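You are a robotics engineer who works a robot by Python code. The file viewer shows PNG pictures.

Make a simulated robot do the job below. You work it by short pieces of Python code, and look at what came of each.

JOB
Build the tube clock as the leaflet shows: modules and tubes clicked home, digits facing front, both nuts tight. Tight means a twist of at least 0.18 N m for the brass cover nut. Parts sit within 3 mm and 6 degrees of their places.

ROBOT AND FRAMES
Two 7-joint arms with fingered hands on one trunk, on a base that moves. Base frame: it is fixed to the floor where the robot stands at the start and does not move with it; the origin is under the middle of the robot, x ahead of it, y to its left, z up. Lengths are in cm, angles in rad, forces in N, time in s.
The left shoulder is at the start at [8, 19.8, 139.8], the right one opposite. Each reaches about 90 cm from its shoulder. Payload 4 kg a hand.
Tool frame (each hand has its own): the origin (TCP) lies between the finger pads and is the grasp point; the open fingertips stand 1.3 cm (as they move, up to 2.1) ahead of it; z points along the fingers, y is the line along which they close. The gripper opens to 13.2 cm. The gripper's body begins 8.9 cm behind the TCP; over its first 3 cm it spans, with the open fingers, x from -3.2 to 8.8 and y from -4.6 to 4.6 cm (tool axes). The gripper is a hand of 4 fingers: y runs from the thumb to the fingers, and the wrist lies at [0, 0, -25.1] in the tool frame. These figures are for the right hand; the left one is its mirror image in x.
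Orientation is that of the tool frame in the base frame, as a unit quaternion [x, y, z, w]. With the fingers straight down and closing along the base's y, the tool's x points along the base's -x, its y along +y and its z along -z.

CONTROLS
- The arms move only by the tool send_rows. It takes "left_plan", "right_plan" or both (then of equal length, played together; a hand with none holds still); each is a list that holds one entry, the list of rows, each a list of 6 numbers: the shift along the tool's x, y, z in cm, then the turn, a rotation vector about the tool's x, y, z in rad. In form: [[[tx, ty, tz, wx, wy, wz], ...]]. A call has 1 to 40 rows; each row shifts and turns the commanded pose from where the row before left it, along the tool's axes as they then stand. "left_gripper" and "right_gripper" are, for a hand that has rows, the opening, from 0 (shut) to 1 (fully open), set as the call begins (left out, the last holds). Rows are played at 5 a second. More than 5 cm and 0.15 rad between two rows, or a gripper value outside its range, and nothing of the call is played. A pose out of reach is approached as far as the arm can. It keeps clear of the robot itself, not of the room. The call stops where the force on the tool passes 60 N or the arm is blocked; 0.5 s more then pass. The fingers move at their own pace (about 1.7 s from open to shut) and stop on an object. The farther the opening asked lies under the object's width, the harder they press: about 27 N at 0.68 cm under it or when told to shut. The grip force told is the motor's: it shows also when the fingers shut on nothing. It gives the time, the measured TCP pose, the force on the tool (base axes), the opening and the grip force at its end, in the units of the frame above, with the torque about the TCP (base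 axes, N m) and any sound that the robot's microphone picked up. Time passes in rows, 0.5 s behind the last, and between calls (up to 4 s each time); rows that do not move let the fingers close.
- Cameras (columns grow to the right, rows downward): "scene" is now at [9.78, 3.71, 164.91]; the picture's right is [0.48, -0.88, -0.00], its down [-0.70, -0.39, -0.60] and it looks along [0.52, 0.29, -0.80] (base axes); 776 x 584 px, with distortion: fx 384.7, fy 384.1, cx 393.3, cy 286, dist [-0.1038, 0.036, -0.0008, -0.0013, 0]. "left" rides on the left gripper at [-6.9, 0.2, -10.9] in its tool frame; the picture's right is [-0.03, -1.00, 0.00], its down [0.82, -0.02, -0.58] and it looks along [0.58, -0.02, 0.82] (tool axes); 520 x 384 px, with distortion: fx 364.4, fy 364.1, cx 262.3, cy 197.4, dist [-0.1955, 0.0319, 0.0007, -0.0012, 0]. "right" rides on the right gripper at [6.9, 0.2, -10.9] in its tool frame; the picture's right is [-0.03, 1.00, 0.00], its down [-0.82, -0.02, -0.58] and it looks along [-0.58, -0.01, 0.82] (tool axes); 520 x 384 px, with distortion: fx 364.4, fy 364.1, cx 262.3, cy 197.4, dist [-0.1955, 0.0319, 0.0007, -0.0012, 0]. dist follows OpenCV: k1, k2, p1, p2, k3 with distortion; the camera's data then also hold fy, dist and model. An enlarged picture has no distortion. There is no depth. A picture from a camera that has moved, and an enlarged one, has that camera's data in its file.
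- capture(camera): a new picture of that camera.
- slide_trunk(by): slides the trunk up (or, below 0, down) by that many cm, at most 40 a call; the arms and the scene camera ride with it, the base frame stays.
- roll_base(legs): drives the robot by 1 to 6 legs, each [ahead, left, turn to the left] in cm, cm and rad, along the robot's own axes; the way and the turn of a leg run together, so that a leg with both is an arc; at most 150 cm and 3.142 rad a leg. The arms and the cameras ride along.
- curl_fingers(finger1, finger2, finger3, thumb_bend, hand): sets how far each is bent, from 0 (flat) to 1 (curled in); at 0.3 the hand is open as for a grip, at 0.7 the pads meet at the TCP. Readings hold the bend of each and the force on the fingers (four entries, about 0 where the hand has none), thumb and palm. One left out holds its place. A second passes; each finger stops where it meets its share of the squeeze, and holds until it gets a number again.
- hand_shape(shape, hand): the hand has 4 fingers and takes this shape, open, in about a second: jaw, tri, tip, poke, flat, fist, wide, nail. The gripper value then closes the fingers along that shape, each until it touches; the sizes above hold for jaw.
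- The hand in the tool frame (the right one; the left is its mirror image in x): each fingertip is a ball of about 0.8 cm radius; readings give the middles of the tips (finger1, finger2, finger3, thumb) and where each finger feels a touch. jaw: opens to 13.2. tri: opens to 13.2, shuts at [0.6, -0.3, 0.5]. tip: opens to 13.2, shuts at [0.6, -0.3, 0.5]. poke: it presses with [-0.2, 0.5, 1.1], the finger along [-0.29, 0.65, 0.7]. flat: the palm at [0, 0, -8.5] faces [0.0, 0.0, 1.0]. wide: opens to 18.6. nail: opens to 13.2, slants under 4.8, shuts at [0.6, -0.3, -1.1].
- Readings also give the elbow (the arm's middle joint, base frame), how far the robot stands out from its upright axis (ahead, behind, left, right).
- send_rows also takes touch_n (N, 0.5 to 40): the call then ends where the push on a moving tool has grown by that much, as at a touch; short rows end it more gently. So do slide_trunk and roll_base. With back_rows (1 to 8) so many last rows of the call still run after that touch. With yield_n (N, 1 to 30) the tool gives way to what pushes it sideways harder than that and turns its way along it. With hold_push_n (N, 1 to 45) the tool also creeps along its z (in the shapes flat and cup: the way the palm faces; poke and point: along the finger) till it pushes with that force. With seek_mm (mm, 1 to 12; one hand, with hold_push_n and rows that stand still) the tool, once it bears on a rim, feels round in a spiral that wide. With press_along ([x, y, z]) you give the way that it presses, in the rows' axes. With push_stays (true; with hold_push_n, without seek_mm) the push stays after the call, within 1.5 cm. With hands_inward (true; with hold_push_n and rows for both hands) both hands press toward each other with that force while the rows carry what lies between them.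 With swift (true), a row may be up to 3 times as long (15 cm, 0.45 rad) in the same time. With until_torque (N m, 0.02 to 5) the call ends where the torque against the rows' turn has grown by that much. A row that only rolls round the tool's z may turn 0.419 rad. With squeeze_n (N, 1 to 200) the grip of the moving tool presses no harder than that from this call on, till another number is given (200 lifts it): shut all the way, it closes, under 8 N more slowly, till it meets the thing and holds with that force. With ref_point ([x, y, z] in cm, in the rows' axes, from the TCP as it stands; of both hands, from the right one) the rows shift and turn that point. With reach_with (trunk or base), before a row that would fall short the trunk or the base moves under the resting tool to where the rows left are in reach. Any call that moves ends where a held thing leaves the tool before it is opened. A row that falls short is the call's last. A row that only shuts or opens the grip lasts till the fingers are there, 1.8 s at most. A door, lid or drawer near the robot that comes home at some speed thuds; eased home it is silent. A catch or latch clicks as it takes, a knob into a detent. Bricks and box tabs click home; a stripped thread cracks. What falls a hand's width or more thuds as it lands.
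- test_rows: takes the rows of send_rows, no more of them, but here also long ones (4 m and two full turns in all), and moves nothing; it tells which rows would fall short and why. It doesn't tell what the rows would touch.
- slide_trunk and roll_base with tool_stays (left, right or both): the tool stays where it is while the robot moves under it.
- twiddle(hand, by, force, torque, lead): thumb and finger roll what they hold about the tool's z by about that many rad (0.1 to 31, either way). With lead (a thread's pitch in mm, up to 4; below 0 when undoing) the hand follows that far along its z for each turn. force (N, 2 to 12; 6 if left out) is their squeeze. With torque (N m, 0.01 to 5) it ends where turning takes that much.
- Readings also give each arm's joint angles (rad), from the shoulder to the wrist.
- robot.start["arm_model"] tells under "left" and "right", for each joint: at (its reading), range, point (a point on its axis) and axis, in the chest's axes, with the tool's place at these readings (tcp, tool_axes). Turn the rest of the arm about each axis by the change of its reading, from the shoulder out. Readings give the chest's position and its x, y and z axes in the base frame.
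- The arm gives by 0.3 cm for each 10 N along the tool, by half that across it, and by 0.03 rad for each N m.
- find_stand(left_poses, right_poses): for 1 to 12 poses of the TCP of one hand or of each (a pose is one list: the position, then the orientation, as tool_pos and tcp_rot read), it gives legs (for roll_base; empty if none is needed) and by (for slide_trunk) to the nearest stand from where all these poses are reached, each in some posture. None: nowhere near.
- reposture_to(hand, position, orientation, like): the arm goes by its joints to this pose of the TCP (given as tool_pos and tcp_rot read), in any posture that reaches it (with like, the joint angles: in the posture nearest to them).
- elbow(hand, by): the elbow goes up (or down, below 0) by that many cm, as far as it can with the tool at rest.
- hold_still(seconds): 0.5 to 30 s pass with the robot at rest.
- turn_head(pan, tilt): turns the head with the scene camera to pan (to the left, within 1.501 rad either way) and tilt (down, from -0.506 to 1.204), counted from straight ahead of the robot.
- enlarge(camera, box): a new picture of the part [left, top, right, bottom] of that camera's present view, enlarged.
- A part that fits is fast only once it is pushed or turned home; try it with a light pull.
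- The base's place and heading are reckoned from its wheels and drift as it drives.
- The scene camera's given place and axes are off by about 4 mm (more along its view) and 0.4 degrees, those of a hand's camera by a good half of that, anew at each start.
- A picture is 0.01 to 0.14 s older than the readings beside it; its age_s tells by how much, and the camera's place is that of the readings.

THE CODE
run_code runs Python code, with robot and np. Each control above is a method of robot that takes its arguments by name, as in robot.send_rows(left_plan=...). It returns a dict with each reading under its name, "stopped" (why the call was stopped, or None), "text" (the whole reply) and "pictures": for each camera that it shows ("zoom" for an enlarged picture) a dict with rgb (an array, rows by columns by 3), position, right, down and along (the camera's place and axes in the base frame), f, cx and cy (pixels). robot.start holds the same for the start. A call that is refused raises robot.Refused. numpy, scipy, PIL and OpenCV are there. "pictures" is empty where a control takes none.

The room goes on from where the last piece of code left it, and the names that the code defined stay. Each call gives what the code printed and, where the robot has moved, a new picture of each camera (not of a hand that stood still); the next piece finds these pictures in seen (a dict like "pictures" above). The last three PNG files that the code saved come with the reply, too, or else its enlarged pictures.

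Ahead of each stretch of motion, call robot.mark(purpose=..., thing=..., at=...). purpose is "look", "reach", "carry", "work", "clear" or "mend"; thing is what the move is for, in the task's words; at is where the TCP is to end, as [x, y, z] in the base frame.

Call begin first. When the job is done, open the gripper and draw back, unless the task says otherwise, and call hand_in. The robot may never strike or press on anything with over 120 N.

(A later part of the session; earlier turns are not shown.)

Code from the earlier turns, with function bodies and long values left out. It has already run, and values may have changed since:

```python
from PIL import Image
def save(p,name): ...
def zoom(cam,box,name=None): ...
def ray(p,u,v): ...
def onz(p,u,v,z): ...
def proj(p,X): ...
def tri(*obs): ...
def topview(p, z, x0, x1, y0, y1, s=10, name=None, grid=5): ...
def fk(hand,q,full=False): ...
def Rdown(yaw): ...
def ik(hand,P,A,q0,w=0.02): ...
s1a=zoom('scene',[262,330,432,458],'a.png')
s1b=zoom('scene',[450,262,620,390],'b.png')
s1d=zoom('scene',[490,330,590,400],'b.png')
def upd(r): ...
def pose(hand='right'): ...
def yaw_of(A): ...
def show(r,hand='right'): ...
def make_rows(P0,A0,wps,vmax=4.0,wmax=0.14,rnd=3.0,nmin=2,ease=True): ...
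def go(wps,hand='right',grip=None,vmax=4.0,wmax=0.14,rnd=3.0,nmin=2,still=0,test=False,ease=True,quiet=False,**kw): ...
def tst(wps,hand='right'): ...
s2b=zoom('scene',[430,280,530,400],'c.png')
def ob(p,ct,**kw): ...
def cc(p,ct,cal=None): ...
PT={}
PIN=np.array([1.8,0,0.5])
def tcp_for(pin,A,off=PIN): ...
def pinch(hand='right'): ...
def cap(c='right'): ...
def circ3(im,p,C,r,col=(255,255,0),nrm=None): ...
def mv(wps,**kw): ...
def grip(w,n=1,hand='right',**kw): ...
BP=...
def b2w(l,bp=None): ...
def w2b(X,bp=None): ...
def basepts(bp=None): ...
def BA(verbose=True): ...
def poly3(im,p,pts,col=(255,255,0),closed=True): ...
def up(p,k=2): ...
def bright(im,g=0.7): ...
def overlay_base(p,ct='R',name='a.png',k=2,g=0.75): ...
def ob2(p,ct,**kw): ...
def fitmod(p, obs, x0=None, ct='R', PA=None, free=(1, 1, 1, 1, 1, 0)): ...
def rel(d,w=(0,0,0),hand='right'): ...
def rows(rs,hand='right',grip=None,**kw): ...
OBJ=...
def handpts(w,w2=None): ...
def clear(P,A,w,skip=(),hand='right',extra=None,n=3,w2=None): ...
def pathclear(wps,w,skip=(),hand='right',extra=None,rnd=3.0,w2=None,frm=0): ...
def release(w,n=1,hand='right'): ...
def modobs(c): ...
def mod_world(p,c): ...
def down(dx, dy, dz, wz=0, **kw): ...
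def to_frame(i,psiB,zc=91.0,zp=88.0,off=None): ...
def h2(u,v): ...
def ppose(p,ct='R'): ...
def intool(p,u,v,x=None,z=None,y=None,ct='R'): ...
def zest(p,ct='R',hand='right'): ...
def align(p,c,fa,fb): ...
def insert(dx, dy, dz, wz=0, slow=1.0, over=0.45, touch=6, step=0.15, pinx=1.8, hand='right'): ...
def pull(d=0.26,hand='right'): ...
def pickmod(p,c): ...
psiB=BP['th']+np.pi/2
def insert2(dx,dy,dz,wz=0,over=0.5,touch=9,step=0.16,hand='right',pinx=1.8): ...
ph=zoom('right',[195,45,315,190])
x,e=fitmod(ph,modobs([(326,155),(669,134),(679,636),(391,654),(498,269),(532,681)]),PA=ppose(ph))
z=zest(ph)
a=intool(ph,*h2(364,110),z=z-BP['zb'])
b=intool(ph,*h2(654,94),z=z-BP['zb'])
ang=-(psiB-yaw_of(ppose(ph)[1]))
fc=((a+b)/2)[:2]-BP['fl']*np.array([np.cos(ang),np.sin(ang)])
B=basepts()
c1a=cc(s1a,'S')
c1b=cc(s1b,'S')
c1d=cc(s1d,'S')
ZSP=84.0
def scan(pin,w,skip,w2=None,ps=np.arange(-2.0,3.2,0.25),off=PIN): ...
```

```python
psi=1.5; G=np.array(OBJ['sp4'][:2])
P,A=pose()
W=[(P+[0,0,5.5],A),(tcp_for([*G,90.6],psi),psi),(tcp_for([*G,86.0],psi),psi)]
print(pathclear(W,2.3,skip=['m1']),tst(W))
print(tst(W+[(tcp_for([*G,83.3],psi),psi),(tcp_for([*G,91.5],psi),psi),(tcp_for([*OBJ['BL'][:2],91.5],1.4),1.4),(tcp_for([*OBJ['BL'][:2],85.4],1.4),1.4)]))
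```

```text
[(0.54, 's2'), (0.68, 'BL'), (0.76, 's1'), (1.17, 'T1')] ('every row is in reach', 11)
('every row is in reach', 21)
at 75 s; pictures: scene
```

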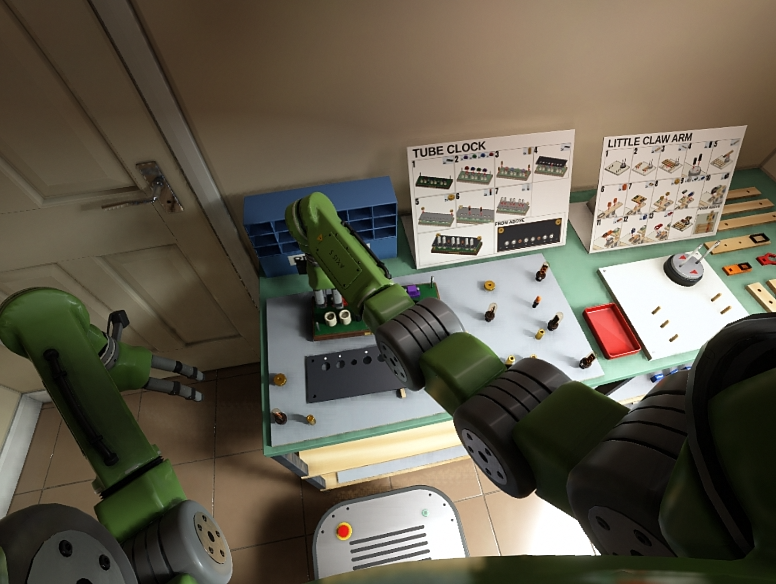

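```python
robot.mark(purpose='clear',thing='red module',at=(P+[0,0,5.5]).tolist())
r=release(2.3)
robot.mark(purpose='reach',thing='spacer',at=tcp_for([*G,83.3],psi).tolist())
r=mv(W,rnd=2.5); print(pinch())
pa=zoom('right',[190,40,320,138]); save(up(pa),'a.png')
t1=zoom('right',[180,180,330,384]); save(up(t1),'b.png')
```

```text
t 76.3 stop: None | P [80.78 54.81 85.82] yaw 1.619 z [-0.004 -0.004 -1.   ] | F [0.4, -0.3, 0.9] T [0.0, 0.04, -0.01] w 2.39 g 0.1 ff [0.0, 0.0, 0.0, 0.0, 0.0, 0.0]
   tips [[1.81, 1.92, 0.47], [-1.87, 1.7, 0.5], [-1.82, -1.79, 0.46], [1.82, -1.91, 0.5]] q [-0.417, 0.607, 0.302, 0.695, 2.499, 1.962, -0.127] chest [22.88, 43.68, 134.93]
   >> ["right joints allow a turn about the tool's z of: [3.142, -2.967]"]
t 79.0 stop: None | P [54.23 60.04 86.56] yaw 1.503 z [ 0.007  0.001 -1.   ] | F [-0.3, -0.1, -0.2] T [0.03, -0.03, -0.01] w 2.41 g 0.0 ff [0.0, 0.0, 0.0, 0.0, 0.1, 0.0]
   tips [[1.81, 1.92, 0.47], [-1.77, 1.93, 0.5], [-1.85, -1.85, 0.5], [1.82, -1.91, 0.5]] q [-0.895, -0.099, 0.651, 1.328, 2.232, 2.391, 0.204] chest [22.87, 43.64, 135.04]
   >> ["right joints allow a turn about the tool's z of: [2.967, -3.316]"]
[54.112 58.245 86.057]
at 79 s; pictures: scene, right, a.png, b.png
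```

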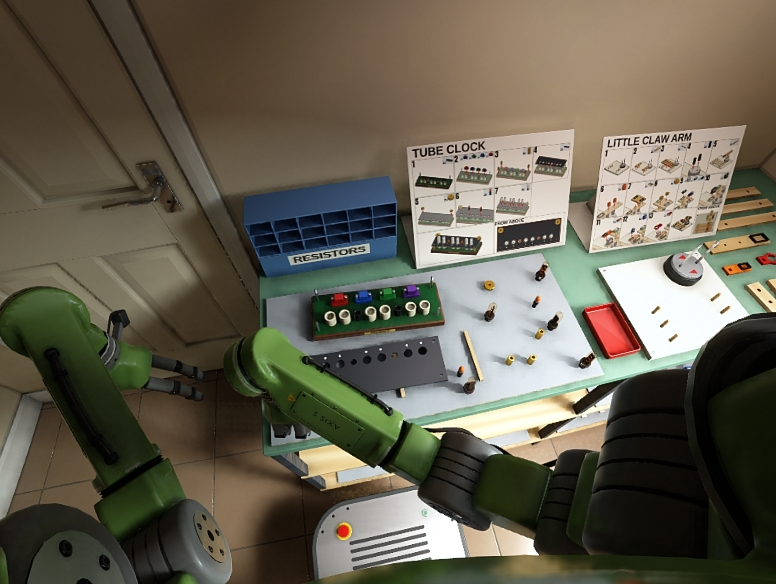

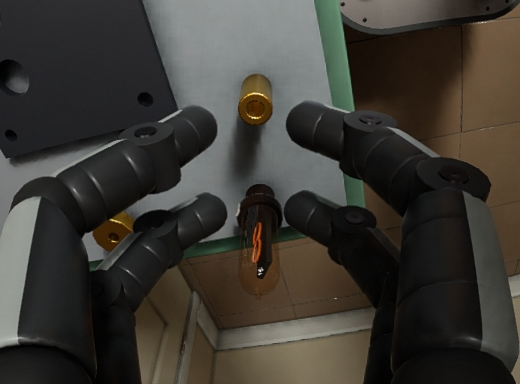

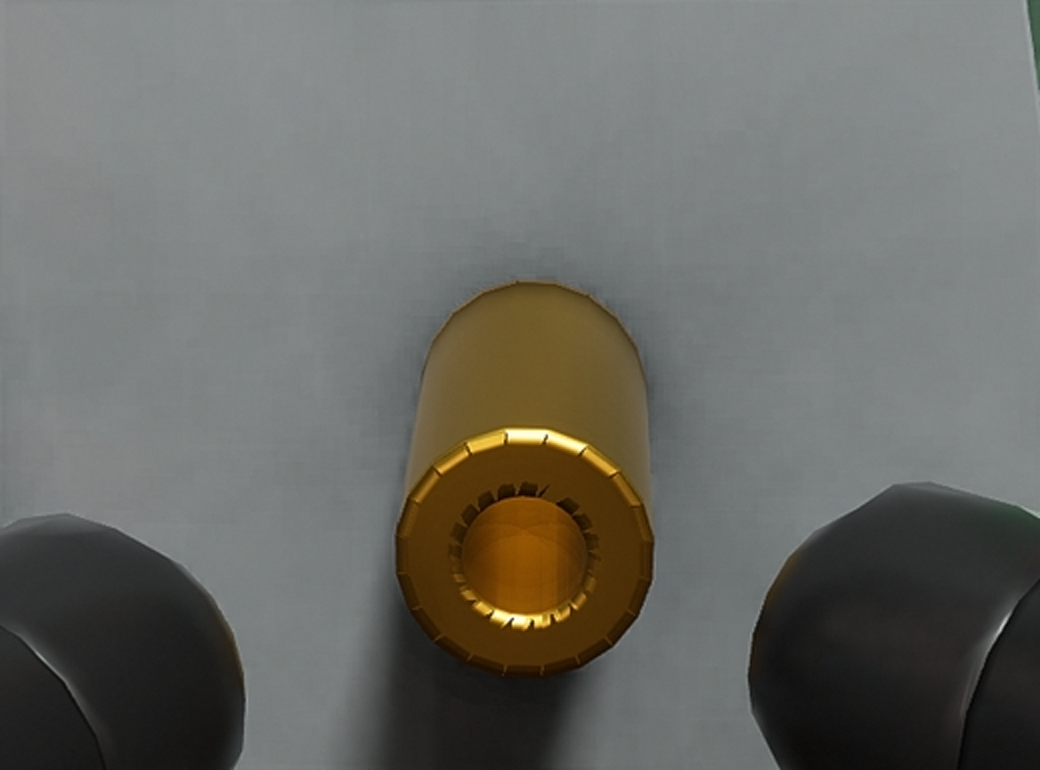

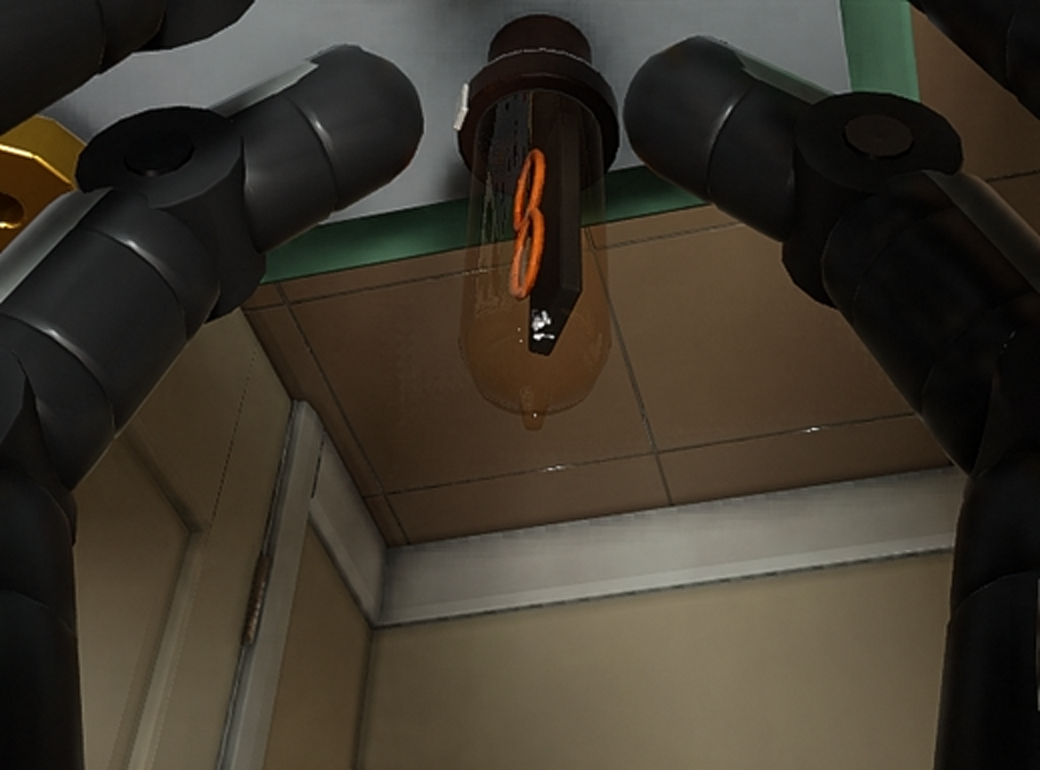

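```python
z=zest(pa); zt_=z-84.0
c=intool(pa,*h2(525,552),z=zt_); l=intool(pa,*h2(396,555),z=zt_); rr=intool(pa,*h2(654,552),z=zt_); tp=intool(pa,*h2(527,427),z=zt_); bt=intool(pa,*h2(525,677),z=zt_)
print(z,c,np.linalg.norm(l-rr),np.linalg.norm(tp-bt),(tp+bt)/2)
print('bottom edge',intool(pa,*h2(533,280),x=tp[0]))
print('hole',np.linalg.norm(intool(pa,*h2(463,555),z=zt_+.07)-intool(pa,*h2(587,555),z=zt_+.07)),np.linalg.norm(intool(pa,*h2(449,555),z=zt_)-intool(pa,*h2(600,555),z=zt_)))
print('tube tip',intool(t1,*h2(534,425),z=z-88.3), 'foot',intool(t1,*h2(540,15),z=z-81.2))
sb=zoom('scene',[300,275,450,345],'a.png')
```

```text
86.60143934549859 [1.591 0.071 2.601] 1.3681548377674577 1.3821019281980906 [1.572 0.076 2.601]
bottom edge [2.262 0.101 5.212]
hole 0.6610485776034223 0.8008423283159867
tube tip [-4.442  0.026 -1.699] foot [-3.744  0.069  5.401]
at 79 s; pictures: a.png
```

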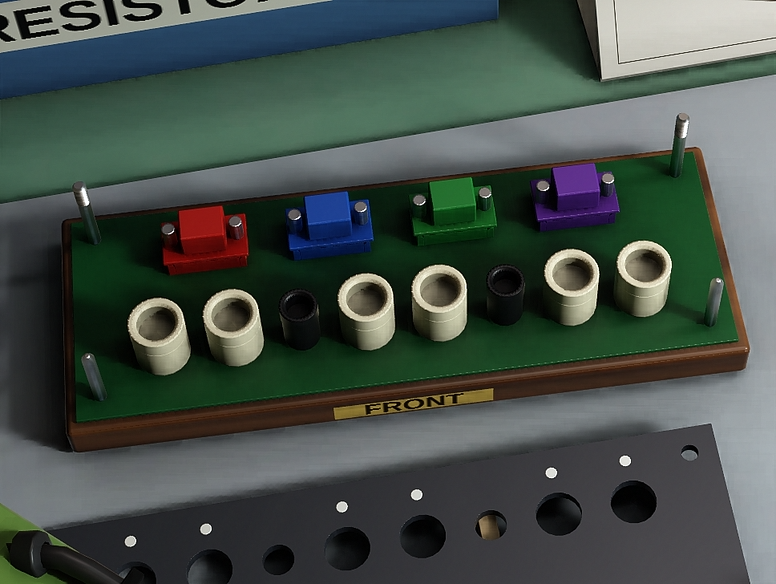

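```python
r=down(-0.25,0.06,2.93)
r=grip(0.92)
pc=zoom('right',[200,70,310,160]); save(up(pc),'a.png')
```

```text
t 80.2 stop: None | P [54.18 60.42 83.57] yaw 1.503 z [ 0.007  0.001 -1.   ] | F [0.4, -0.2, -0.3] T [-0.02, 0.0, 0.01] w 2.41 g 0.0 ff [0.0, 0.0, 0.0, 0.0, 0.0, 0.0]
   tips [[1.81, 1.92, 0.47], [-1.77, 1.93, 0.5], [-1.85, -1.85, 0.5], [1.82, -1.91, 0.5]] q [-0.899, -0.059, 0.553, 1.311, 2.321, 2.26, 0.295] chest [22.85, 43.65, 135.04]
   >> ["right joints allow a turn about the tool's z of: [2.793, -3.491]"]
t 81.7 stop: None | P [54.16 60.42 83.57] yaw 1.503 z [ 0.007  0.004 -1.   ] | F [-0.1, 0.0, 0.5] T [0.01, 0.02, 0.0] w 1.0 g 8.2 ff [10.1, 0.0, 0.0, 0.1, 10.1, 0.1]
   tips [[1.8, 1.24, 0.31], [-1.79, 0.54, 0.19], [-1.83, -0.69, 0.19], [1.79, -1.09, 0.41]] q [-0.899, -0.059, 0.553, 1.312, 2.321, 2.26, 0.297] chest [22.85, 43.65, 135.04]
   >> ['right_touch: [[1.9, 0.67, 0.36], -, -, [1.82, -0.58, 0.35]]', "right joints allow a turn about the tool's z of: [2.793, -3.491]"]
at 82 s; pictures: scene, right, a.png
```

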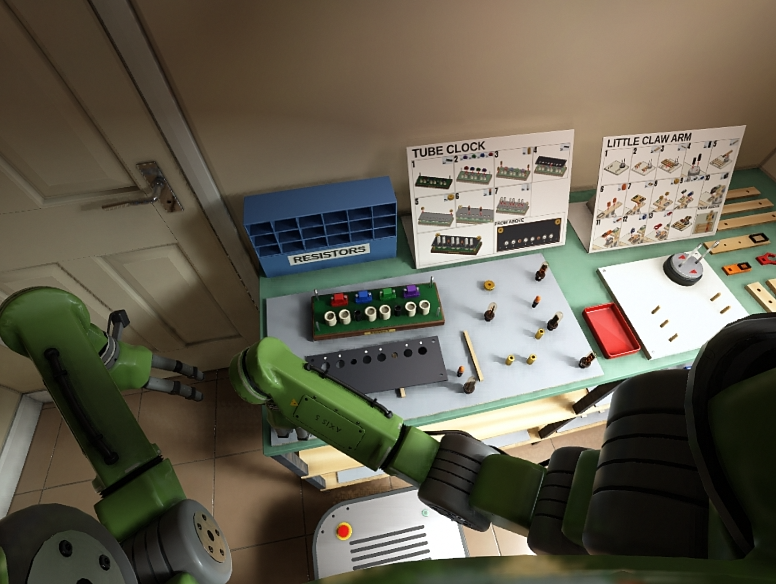

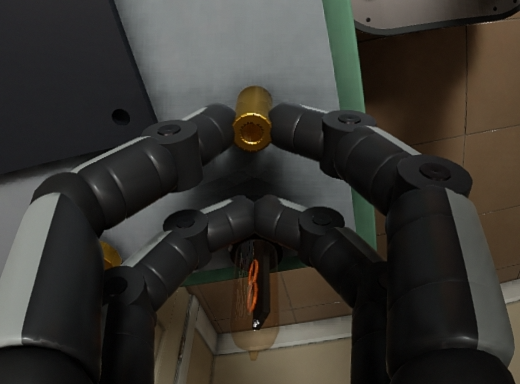

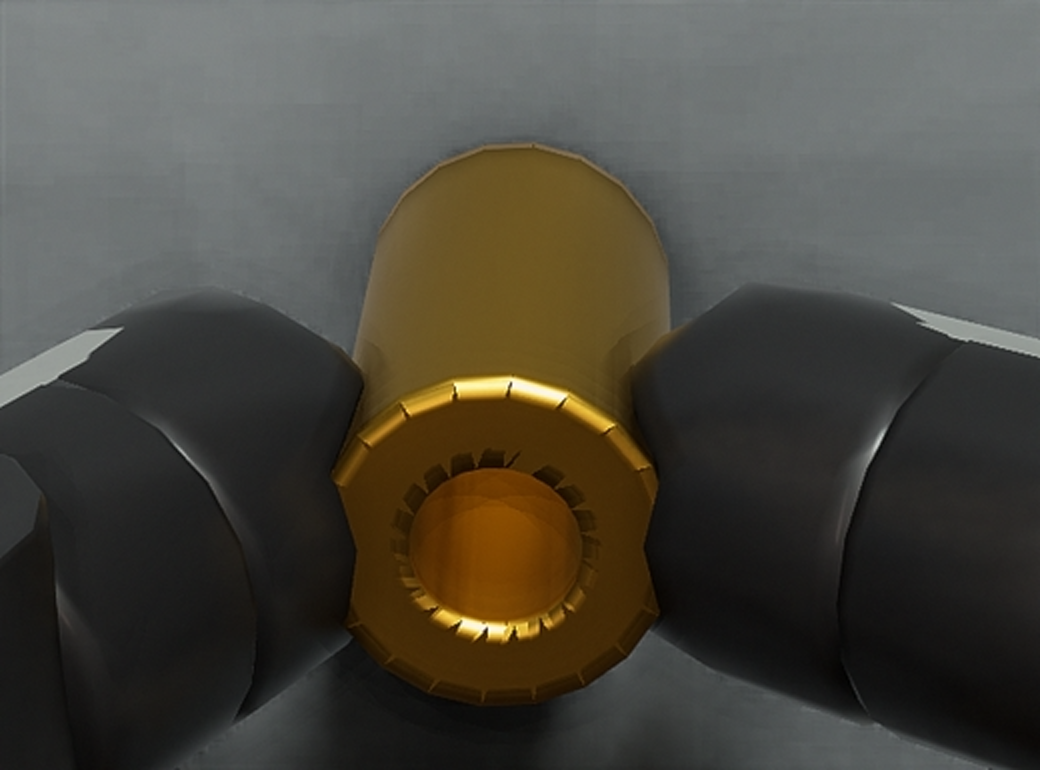

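```python
def fitsp(p,ctr,top,bot,edge,H=2.6,Rr=0.69):
    # ctr: bore centre on top face; top/bot: outer rim's upper/lower extreme; edge: far end's upper extreme (2x px)
    from scipy.optimize import brentq
    z=brentq(lambda z:np.linalg.norm(intool(p,*h2(*top),z=z)-intool(p,*h2(*bot),z=z))-2*Rr,-3,6)
    c=(intool(p,*h2(*top),z=z)+intool(p,*h2(*bot),z=z))/2; c[1]=intool(p,*h2(*ctr),z=z)[1]
    e=intool(p,*h2(*edge),z=z+H); e[0]-=Rr
    print('top',c,'bottom',e); return c,e
c,e=fitsp(pc,(496,547),(499,376),(497,705),(517,143))
print('top by height',zest(pc)-83.85,intool(pc,*h2(496,547),z=zest(pc)-83.85))
OBJ.pop('sp4')
SPX=[[1.8,0,z,.69] for z in (0.5,1.2,1.8)]
psi=1.4; T=np.array([*OBJ['BL'][:2],0]); zp=BP['zB']+0.8+1.9
P,A=pose()
W=[(np.r_[P[:2],92.0],A),(tcp_for([T[0],T[1],zp+1.2],psi),psi),(tcp_for([T[0],T[1],zp],psi),psi)]
print(pathclear(W,1.0,extra=SPX,w2=-.4),tst(W))
```

```text
top [ 1.911  0.022 -0.314] bottom [1.95  0.084 2.286]
top by height -0.2616758054263073 [ 1.884  0.02  -0.262]
[(0.45, 'T1'), (0.71, 'BL'), (2.74, 'FL'), (4.04, 'm1')] ('every row is in reach', 11)
at 82 s; pictures: scene
```

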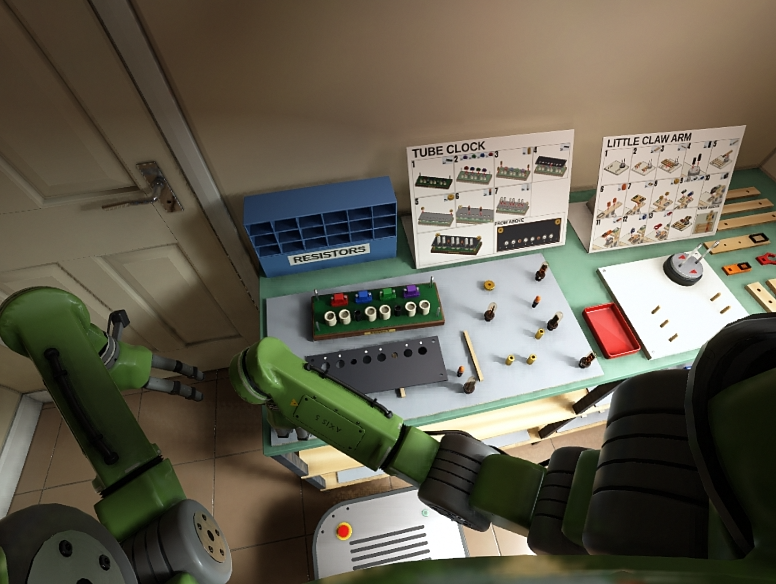

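```python
OFF=np.array([1.92,0.06,.5])
W=[(np.r_[P[:2]+[0,-1.0],92.0],A),(tcp_for([T[0],T[1],zp+1.2],psi,OFF),psi),(tcp_for([T[0],T[1],zp],psi,OFF),psi)]
robot.mark(purpose='carry',thing='spacer',at=tcp_for([T[0],T[1],85.35],psi,OFF).tolist())
r=mv(W); print(pinch())
pd=zoom('right',[190,30,320,160]); overlay_base(pd,name='a.png'); print(ppose(pd)[0])
```

```text
t 84.4 stop: None | P [81.96 60.09 90.83] yaw 1.397 z [-0.006 -0.002 -1.   ] | F [-0.2, -0.3, 0.0] T [-0.01, -0.02, -0.01] w 0.86 g 1.0 ff [0.8, 0.0, 0.1, 0.0, 0.8, 0.0]
   tips [[1.86, 1.41, 0.49], [-1.88, 0.99, 0.58], [-1.79, -1.1, 0.5], [1.85, -1.24, 0.62]] q [-0.478, 0.873, 0.154, 0.586, 2.494, 1.977, 0.15] chest [22.93, 43.71, 135.05]
   >> ['right_touch: [[1.87, 0.68, 0.49], -, -, [1.85, -0.58, 0.45]]', "right joints allow a turn about the tool's z of: [2.793, -3.142]"]
[81.645 58.316 90.336]
[82.031 60.208 91.118]
at 84 s; pictures: scene, right, a.png
```

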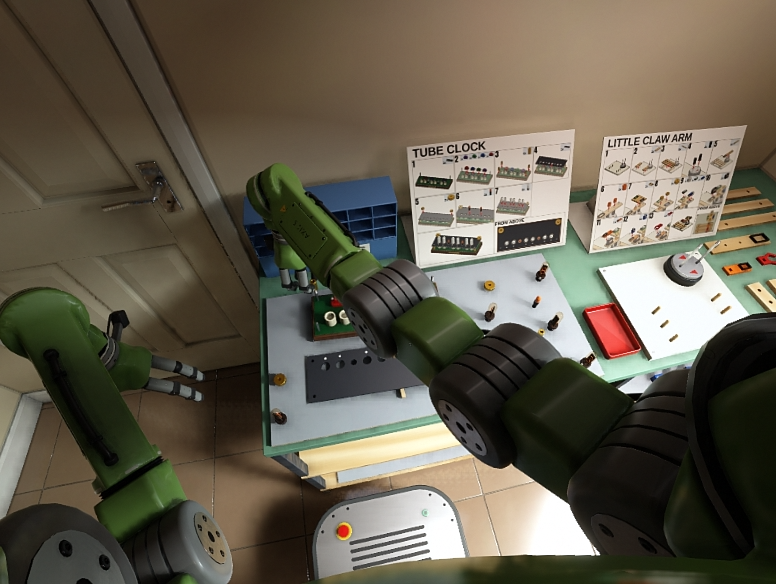

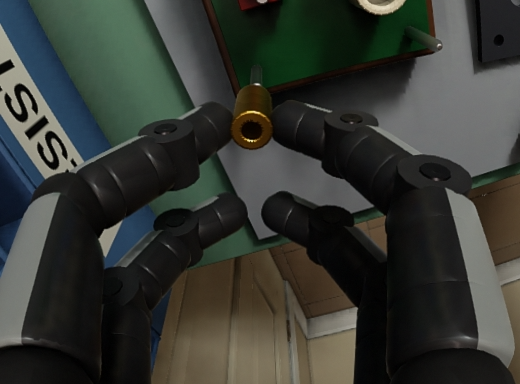

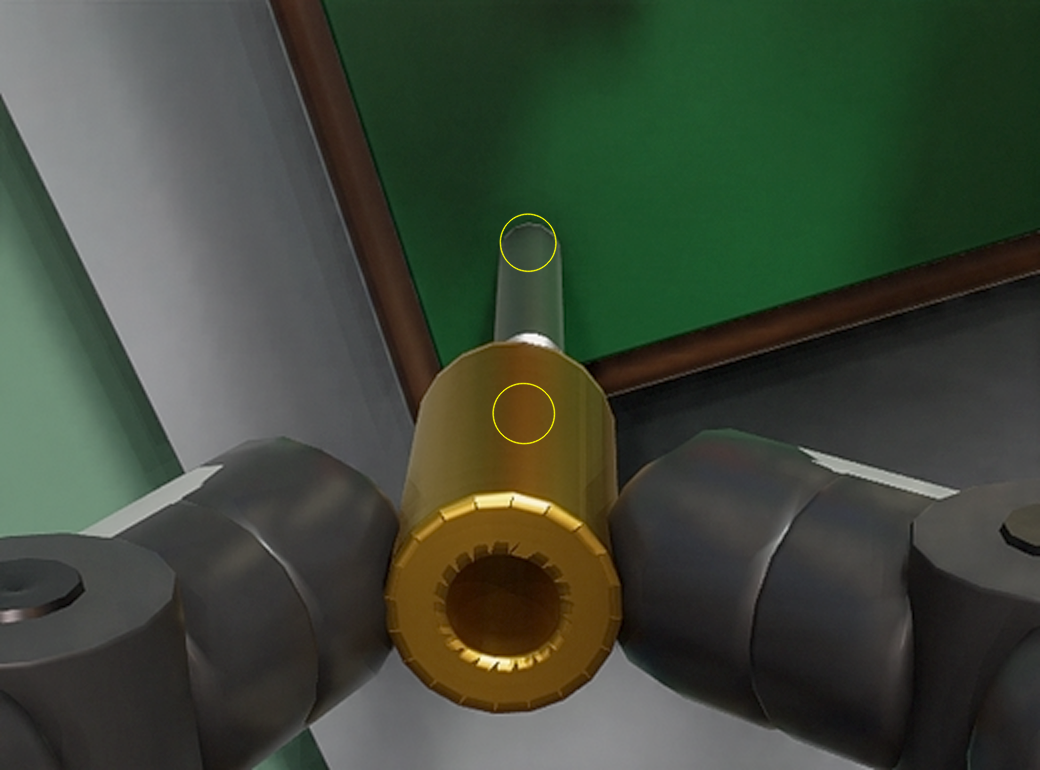

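```python
r=grip(0.45,squeeze_n=8)
pd=zoom('right',[205,50,305,155]); overlay_base(pd,name='a.png'); print(ppose(pd)[0])
```

```text
t 85.3 stop: None | P [82.11 60.13 90.82] yaw 1.397 z [-0.006 -0.002 -1.   ] | F [0.6, -0.5, -0.1] T [0.01, -0.01, -0.01] w 0.83 g 8.3 ff [6.9, 0.0, 0.1, 0.0, 7.0, 0.0]
   tips [[1.78, 1.25, 0.43], [-1.85, 0.56, 0.28], [-1.77, -0.63, 0.28], [1.89, -1.22, 0.49]] q [-0.48, 0.871, 0.152, 0.588, 2.496, 1.972, 0.154] chest [22.91, 43.69, 135.05]
   >> ['right_touch: [[1.88, 0.74, 0.55], -, -, [1.77, -0.59, 0.49]]', "right joints allow a turn about the tool's z of: [2.793, -3.142]"]
[82.038 60.264 90.834]
at 85 s; pictures: scene, a.png
```

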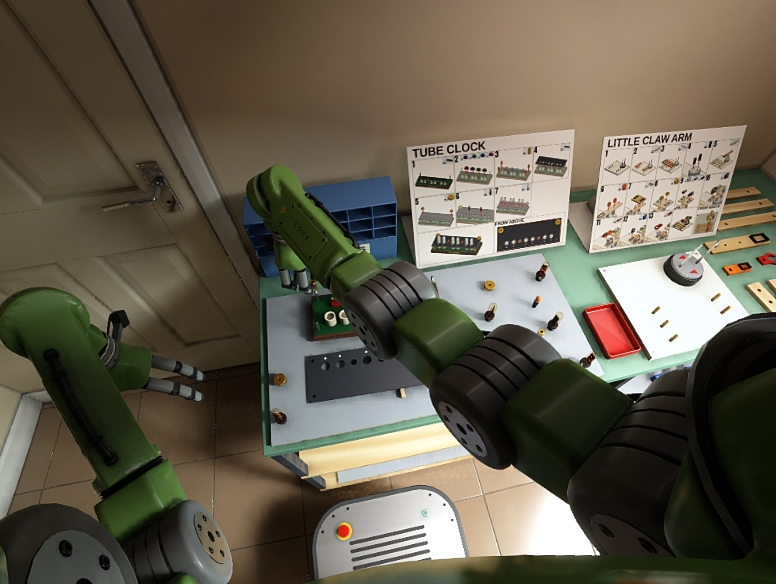

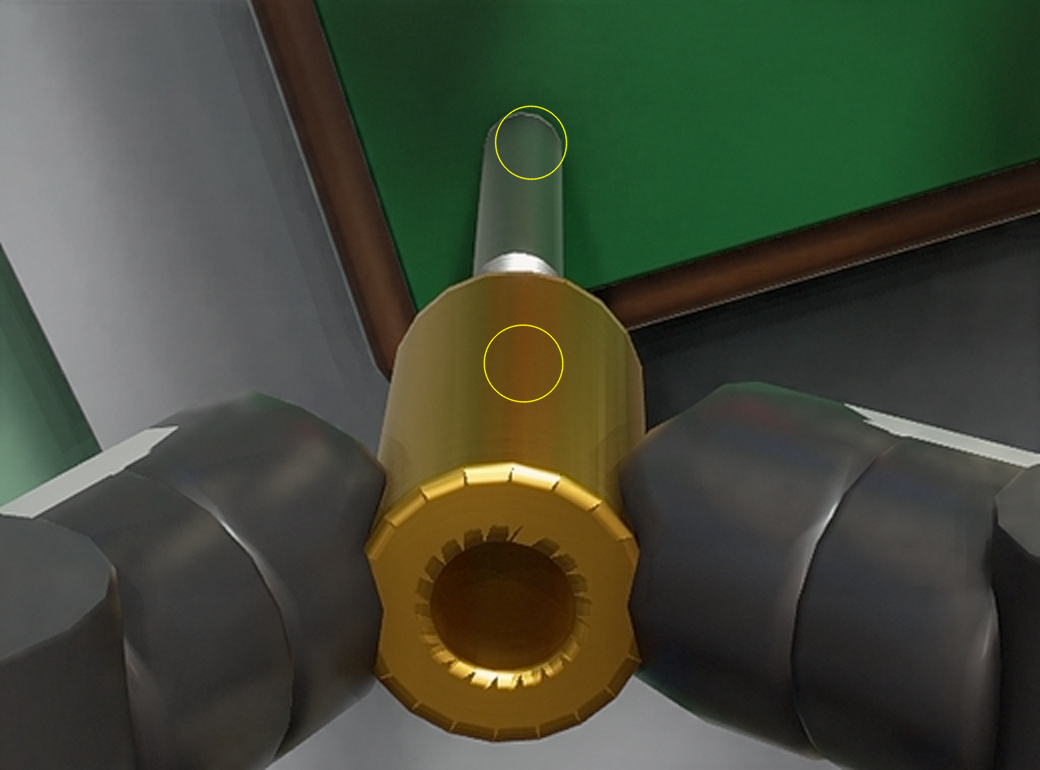

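```python
def postpos(p,footedge,ztop,rp=0.27):
    z=zest(p); P,A=ppose(p); up_=A.T@np.array([0,0,1.])
    f=intool(p,*h2(*footedge),z=z-BP['zb']); f[0]-=rp
    t=f+up_*(ztop-BP['zb']); print('foot',f,'top',t); return t
c,e=fitsp(pd,(503,606),(505,463),(503,742),(520,270))
t=postpos(pd,(523,112),BP['zB'])
print(np.linalg.norm(intool(pd,*h2(484,150),z=7.4)-intool(pd,*h2(561,150),z=7.4)))
print(t-e)
```

```text
top [ 1.928  0.037 -0.268] bottom [1.951 0.095 2.332]
foot [1.864 0.003 7.405] top [1.868 0.027 2.924]
0.5432782451236178
[-0.083 -0.068  0.592]
at 85 s; pictures: none, as the robot has not moved
```

```python
def slide_on(dx,dy,gap,length,touch=4,hand='right'):
    P,A=pose(hand); dn=A.T@np.array([0,0,-1.])
    steps=[.15,.2]+[.25]*int(np.ceil((gap+.3)/.25)); rest=gap+length-sum(steps)-0.35
    n=max(1,int(np.ceil(rest/.5))); steps+=[rest/n]*n+[.2,.15,.15,.12,.12]
    rs=[np.r_[dn*s,0,0,0] for s in steps]; rs[0][:2]+=[dx*.6,dy*.6]; rs[1][:2]+=[dx*.4,dy*.4]
    return rows(rs,hand=hand,touch_n=touch)
r=slide_on(-0.08,-0.07,0.59,4.48)
ph=zoom('right',[190,30,320,160],'a.png')
```

```text
t 88.9 stop: stopped in row 15 (right hand): the force on the tool changed by as much as was asked; the commanded pose now lies on the row's line, as far along as the tool got | P [82.22 60.28 85.91] yaw 1.395 z [-0.005 -0.004 -1.   ] | F [-2.5, -3.4, 1.8] T [-0.04, 0.04, -0.04] w 0.79 g 8.2 ff [8.1, 0.1, 0.0, 0.0, 6.2, 0.1]
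   tips [[1.88, 1.36, 0.55], [-1.85, 0.56, 0.28], [-1.77, -0.63, 0.28], [1.78, -1.11, 0.48]] q [-0.482, 1.07, -0.094, 0.408, 2.641, 1.662, 0.302] chest [22.81, 43.61, 135.0]
   >> ['right_touch: [[1.84, 0.61, 0.47], -, -, [1.83, -0.51, 0.45]]', "right joints allow a turn about the tool's z of: [2.618, -3.316]", "stopped in row 15 (right hand): the force on the tool changed by as much as was asked; the commanded pose now lies on the row's line, as far along as the tool got"]
at 89 s; pictures: scene, right, a.png
```

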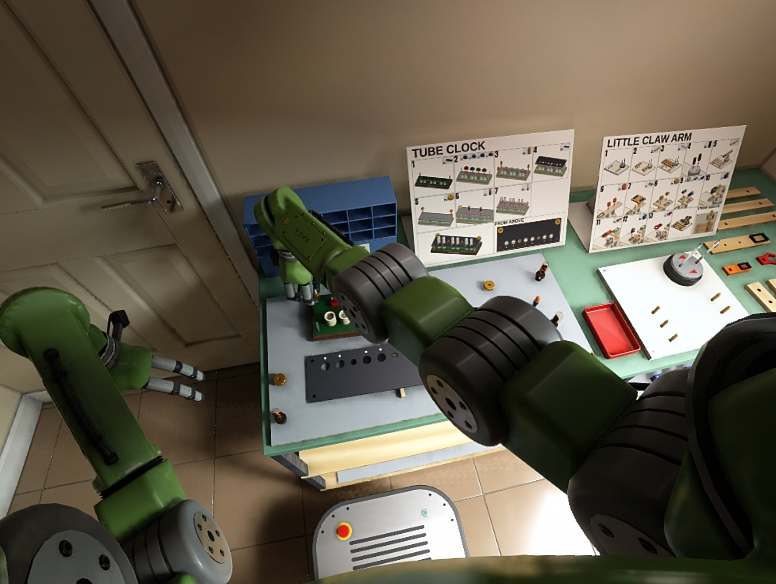

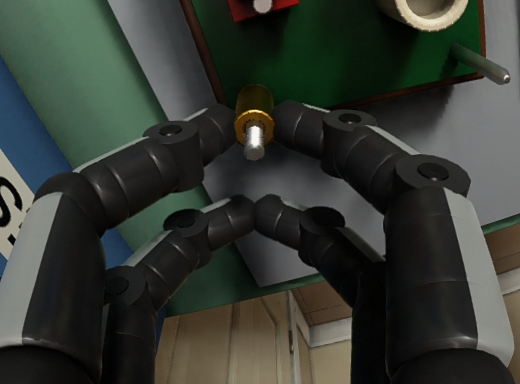

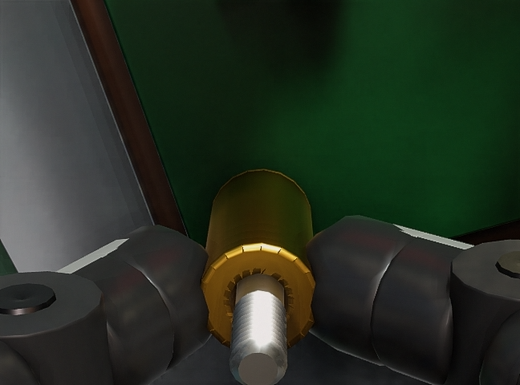

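```python
OBJ['BLs']=(*OBJ['BL'][:2],.7,86.05)
psi=1.6; G=np.array(OBJ['sp3'][:2])
P,A=pose()
W=[(P+[0,0,5.3],A),(tcp_for([*G,90.8],psi),psi),(tcp_for([*G,86.0],psi),psi)]
print(pathclear(W,2.3,skip=['BLs'],rnd=2.2),tst(W),clear(tcp_for([*G,83.15],psi),psi,2.3,skip=['sp3']),clear(tcp_for([*G,83.15],psi),psi,1.0,skip=['sp3'],w2=-.4))
robot.mark(purpose='clear',thing='spacer',at=(P+[0,0,5.3]).tolist())
r=release(2.3)
robot.mark(purpose='reach',thing='spacer',at=tcp_for([*G,83.15],psi).tolist())
r=mv(W,rnd=2.2); print(pinch())
pa=zoom('right',[190,40,320,138]); save(up(pa),'a.png')
sb=zoom('scene',[300,275,450,345]); overlay_base(sb,'S','b.png',k=1)
```

```text
[(0.55, 'BL'), (1.5, 'T5'), (1.52, 'sp3'), (1.53, 'T3')] ('every row is in reach', 17) [(1.14, 'sp2'), (1.5, 'T5'), (2.55, 'lampB')] [(1.38, 'T5'), (1.95, 'sp2'), (2.76, 'lampB')]
t 91.0 stop: None | P [82.12 60.43 85.91] yaw 1.397 z [-0.006 -0.002 -1.   ] | F [-0.3, 0.4, 0.2] T [0.01, 0.02, 0.0] w 2.29 g 0.1 ff [0.0, 0.0, 0.1, 0.0, 0.0, 0.1]
   tips [[1.86, 1.94, 0.48], [-1.78, 1.82, 0.53], [-1.83, -1.88, 0.49], [1.79, -1.93, 0.51]] q [-0.482, 1.066, -0.093, 0.41, 2.642, 1.662, 0.3] chest [23.02, 43.57, 135.04]
   >> ["right joints allow a turn about the tool's z of: [2.618, -3.316]"]
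t 94.8 stop: None | P [70.36  9.59 86.48] yaw 1.599 z [-0.     0.006 -1.   ] | F [-0.3, -0.6, 0.3] T [-0.01, -0.01, -0.01] w 2.32 g 0.1 ff [0.0, 0.0, 0.0, 0.0, 0.0, 0.0]
   tips [[1.86, 1.94, 0.48], [-1.78, 1.82, 0.53], [-1.83, -1.88, 0.49], [1.79, -1.93, 0.51]] q [0.55, -0.23, 0.894, 1.159, 2.309, 2.299, -1.269] chest [22.88, 43.44, 134.99]
   >> ["right joints allow a turn about the tool's z of: [4.363, -1.92]"]
[70.411  7.794 85.97 ]
at 95 s; pictures: scene, right, a.png, b.png
```

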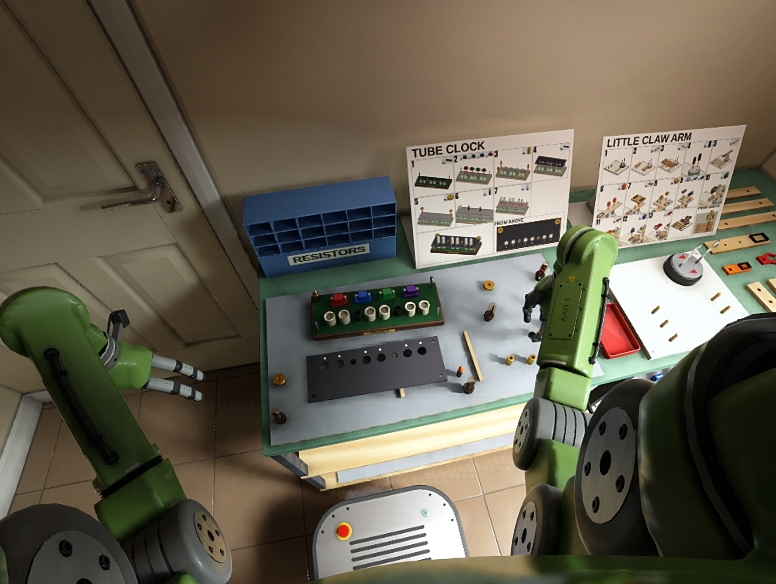

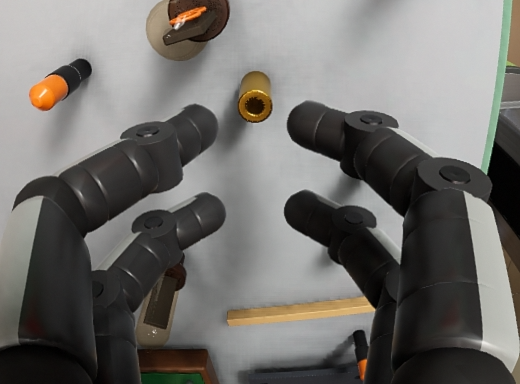

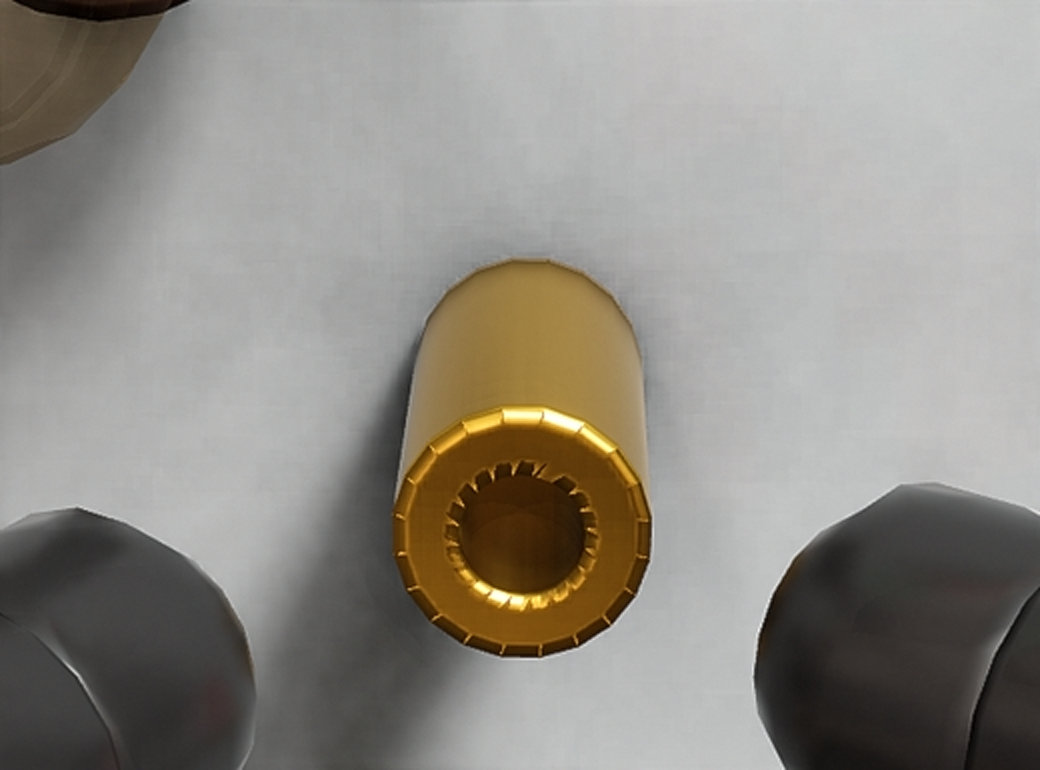

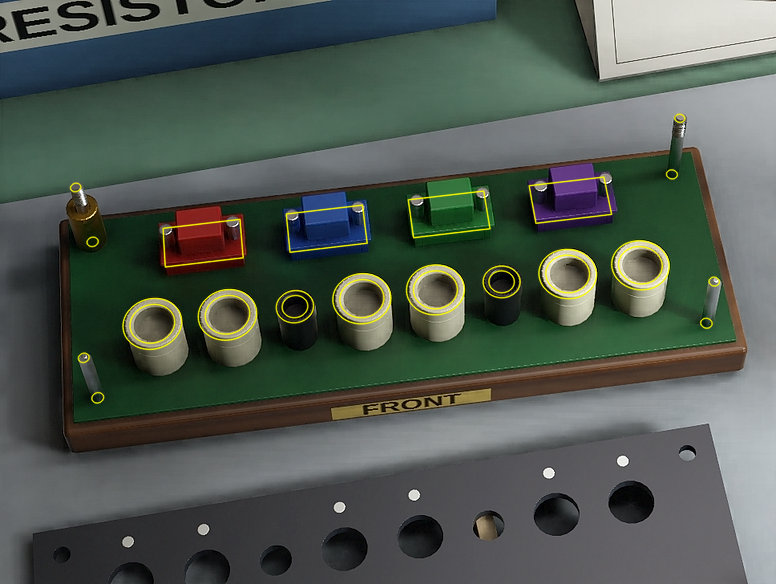

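```python
lb=zoom('right',[15,45,105,115]); t5=zoom('right',[130,0,240,80])
def picksp(p,ctr):
    z=zest(p)-83.85; c=intool(p,*h2(*ctr),z=z); P,A=ppose(p); c=c+(A.T@np.array([0,0,-1.]))*0.7
    print('spacer',c); return c[0]-1.83,c[1]-0.03,c[2]-0.45
d=picksp(pa,(522,533))
r=down(*d)
r=grip(0.4,squeeze_n=8)
pc=zoom('right',[200,70,310,160]); save(up(pc),'a.png')
Image.fromarray(np.hstack([lb['rgb'],t5['rgb']])).save('b.png')
```

```text
spacer [1.685 0.061 3.341]
t 96.7 stop: None | P [70.16  9.85 83.52] yaw 1.596 z [-0.     0.006 -1.   ] | F [0.1, 0.2, 0.5] T [0.0, 0.01, -0.03] w 2.32 g 0.0 ff [0.0, 0.1, 0.0, 0.0, 0.0, 0.0]
   tips [[1.86, 1.94, 0.48], [-1.78, 1.82, 0.53], [-1.83, -1.88, 0.49], [1.79, -1.93, 0.51]] q [0.546, -0.211, 0.805, 1.162, 2.379, 2.187, -1.192] chest [22.86, 43.44, 134.99]
   >> ["right joints allow a turn about the tool's z of: [4.363, -1.92]"]
t 98.2 stop: None | P [70.14  9.84 83.54] yaw 1.596 z [-0.     0.006 -1.   ] | F [0.7, 0.3, 0.0] T [0.0, 0.01, 0.0] w 0.74 g 7.8 ff [6.4, 0.0, 0.0, 0.0, 6.4, 0.1]
   tips [[1.8, 1.41, 0.55], [-1.83, 0.54, 0.24], [-1.78, -0.63, 0.3], [1.74, -1.06, 0.49]] q [0.546, -0.213, 0.806, 1.164, 2.379, 2.187, -1.194] chest [22.86, 43.44, 134.99]
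   >> ['right_touch: [[1.89, 0.83, 0.42], -, -, [1.79, -0.53, 0.5]]', "right joints allow a turn about the tool's z of: [4.363, -1.92]"]
at 98 s; pictures: scene, right, a.png, b.png
```

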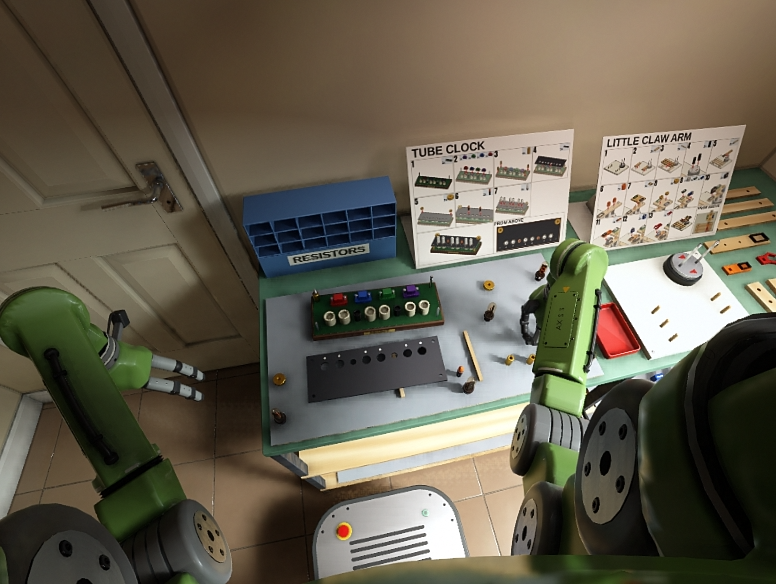

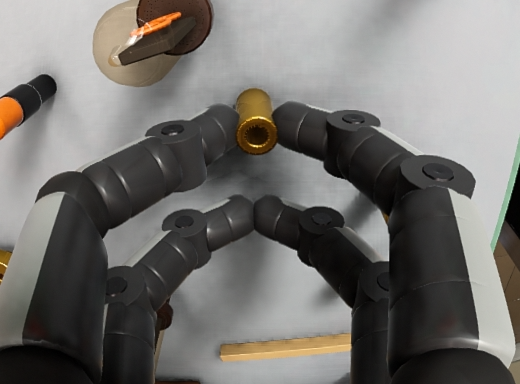

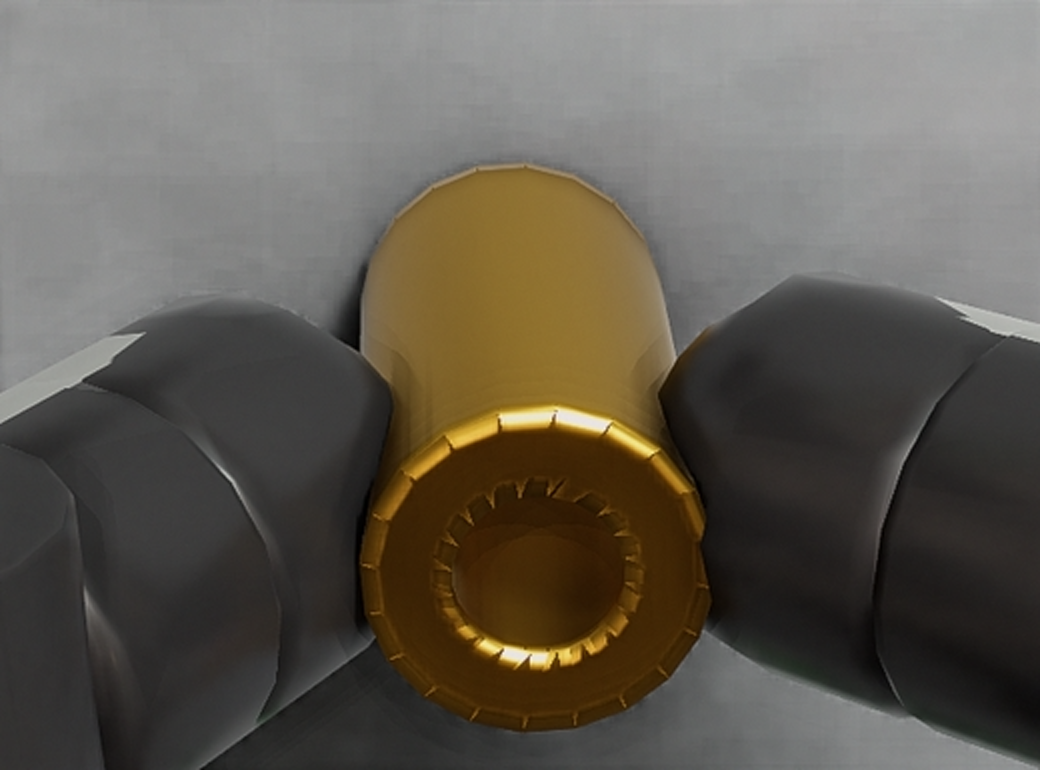

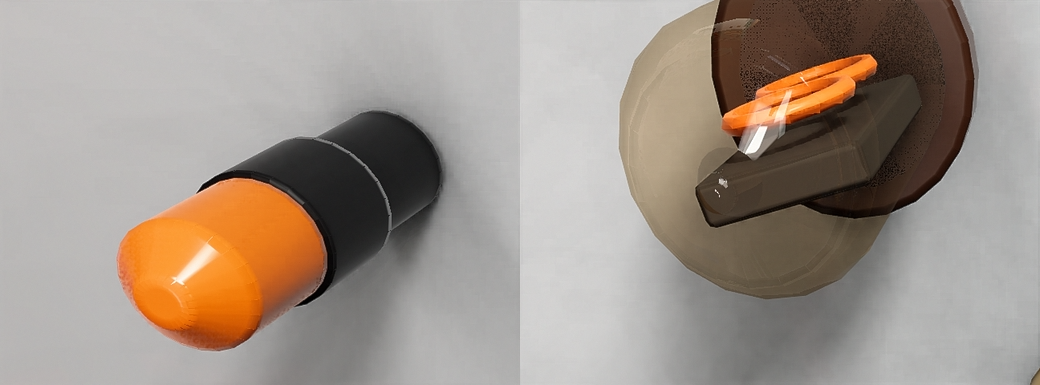

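```python
c,e=fitsp(pc,(537,573),(537,404),(535,731),(513,164))
OBJ.pop('sp3')
psi=2.1; T=OBJ['FL'][:2]; OFF=np.array([1.83,0.1,.5]); zp=BP['zF']+0.8+1.9
P,A=pose()
W=[(np.r_[P[:2],92.0],A),(tcp_for([T[0],T[1],91.5],psi,OFF),psi),(tcp_for([T[0],T[1],zp],psi,OFF),psi)]
print(pathclear(W,1.0,extra=SPX,w2=-.4),tst(W))
robot.mark(purpose='carry',thing='spacer',at=tcp_for([T[0],T[1],85.35],psi,OFF).tolist())
r=mv(W); print(pinch())
pd=zoom('right',[205,50,305,160]); overlay_base(pd,name='a.png'); print(ppose(pd)[0])
```

```text
top [ 1.819  0.178 -0.368] bottom [1.874 0.064 2.232]
[(0.71, 'FL'), (1.28, 'T5'), (2.42, 'sp2'), (2.59, 's1')] ('every row is in reach', 17)
t 102.7 stop: None | P [72.6  59.55 90.06] yaw 2.110 z [-0.001 -0.006 -1.   ] | F [-0.3, -0.5, 0.8] T [0.01, 0.02, 0.0] w 0.69 g 8.1 ff [6.7, 0.1, 0.0, 0.0, 6.6, 0.0]
   tips [[1.84, 1.28, 0.55], [-1.76, 0.57, 0.25], [-1.78, -0.63, 0.3], [1.74, -1.06, 0.49]] q [-0.579, 0.36, 0.55, 0.894, 2.318, 2.272, -0.637] chest [22.98, 43.6, 134.9]
   >> ['right_touch: [[1.86, 0.8, 0.42], -, -, [1.8, -0.54, 0.46]]', "right joints allow a turn about the tool's z of: [3.665, -2.443]"]
[73.524 58.003 89.568]
[72.581 59.674 90.28 ]
at 103 s; pictures: scene, right, a.png
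```

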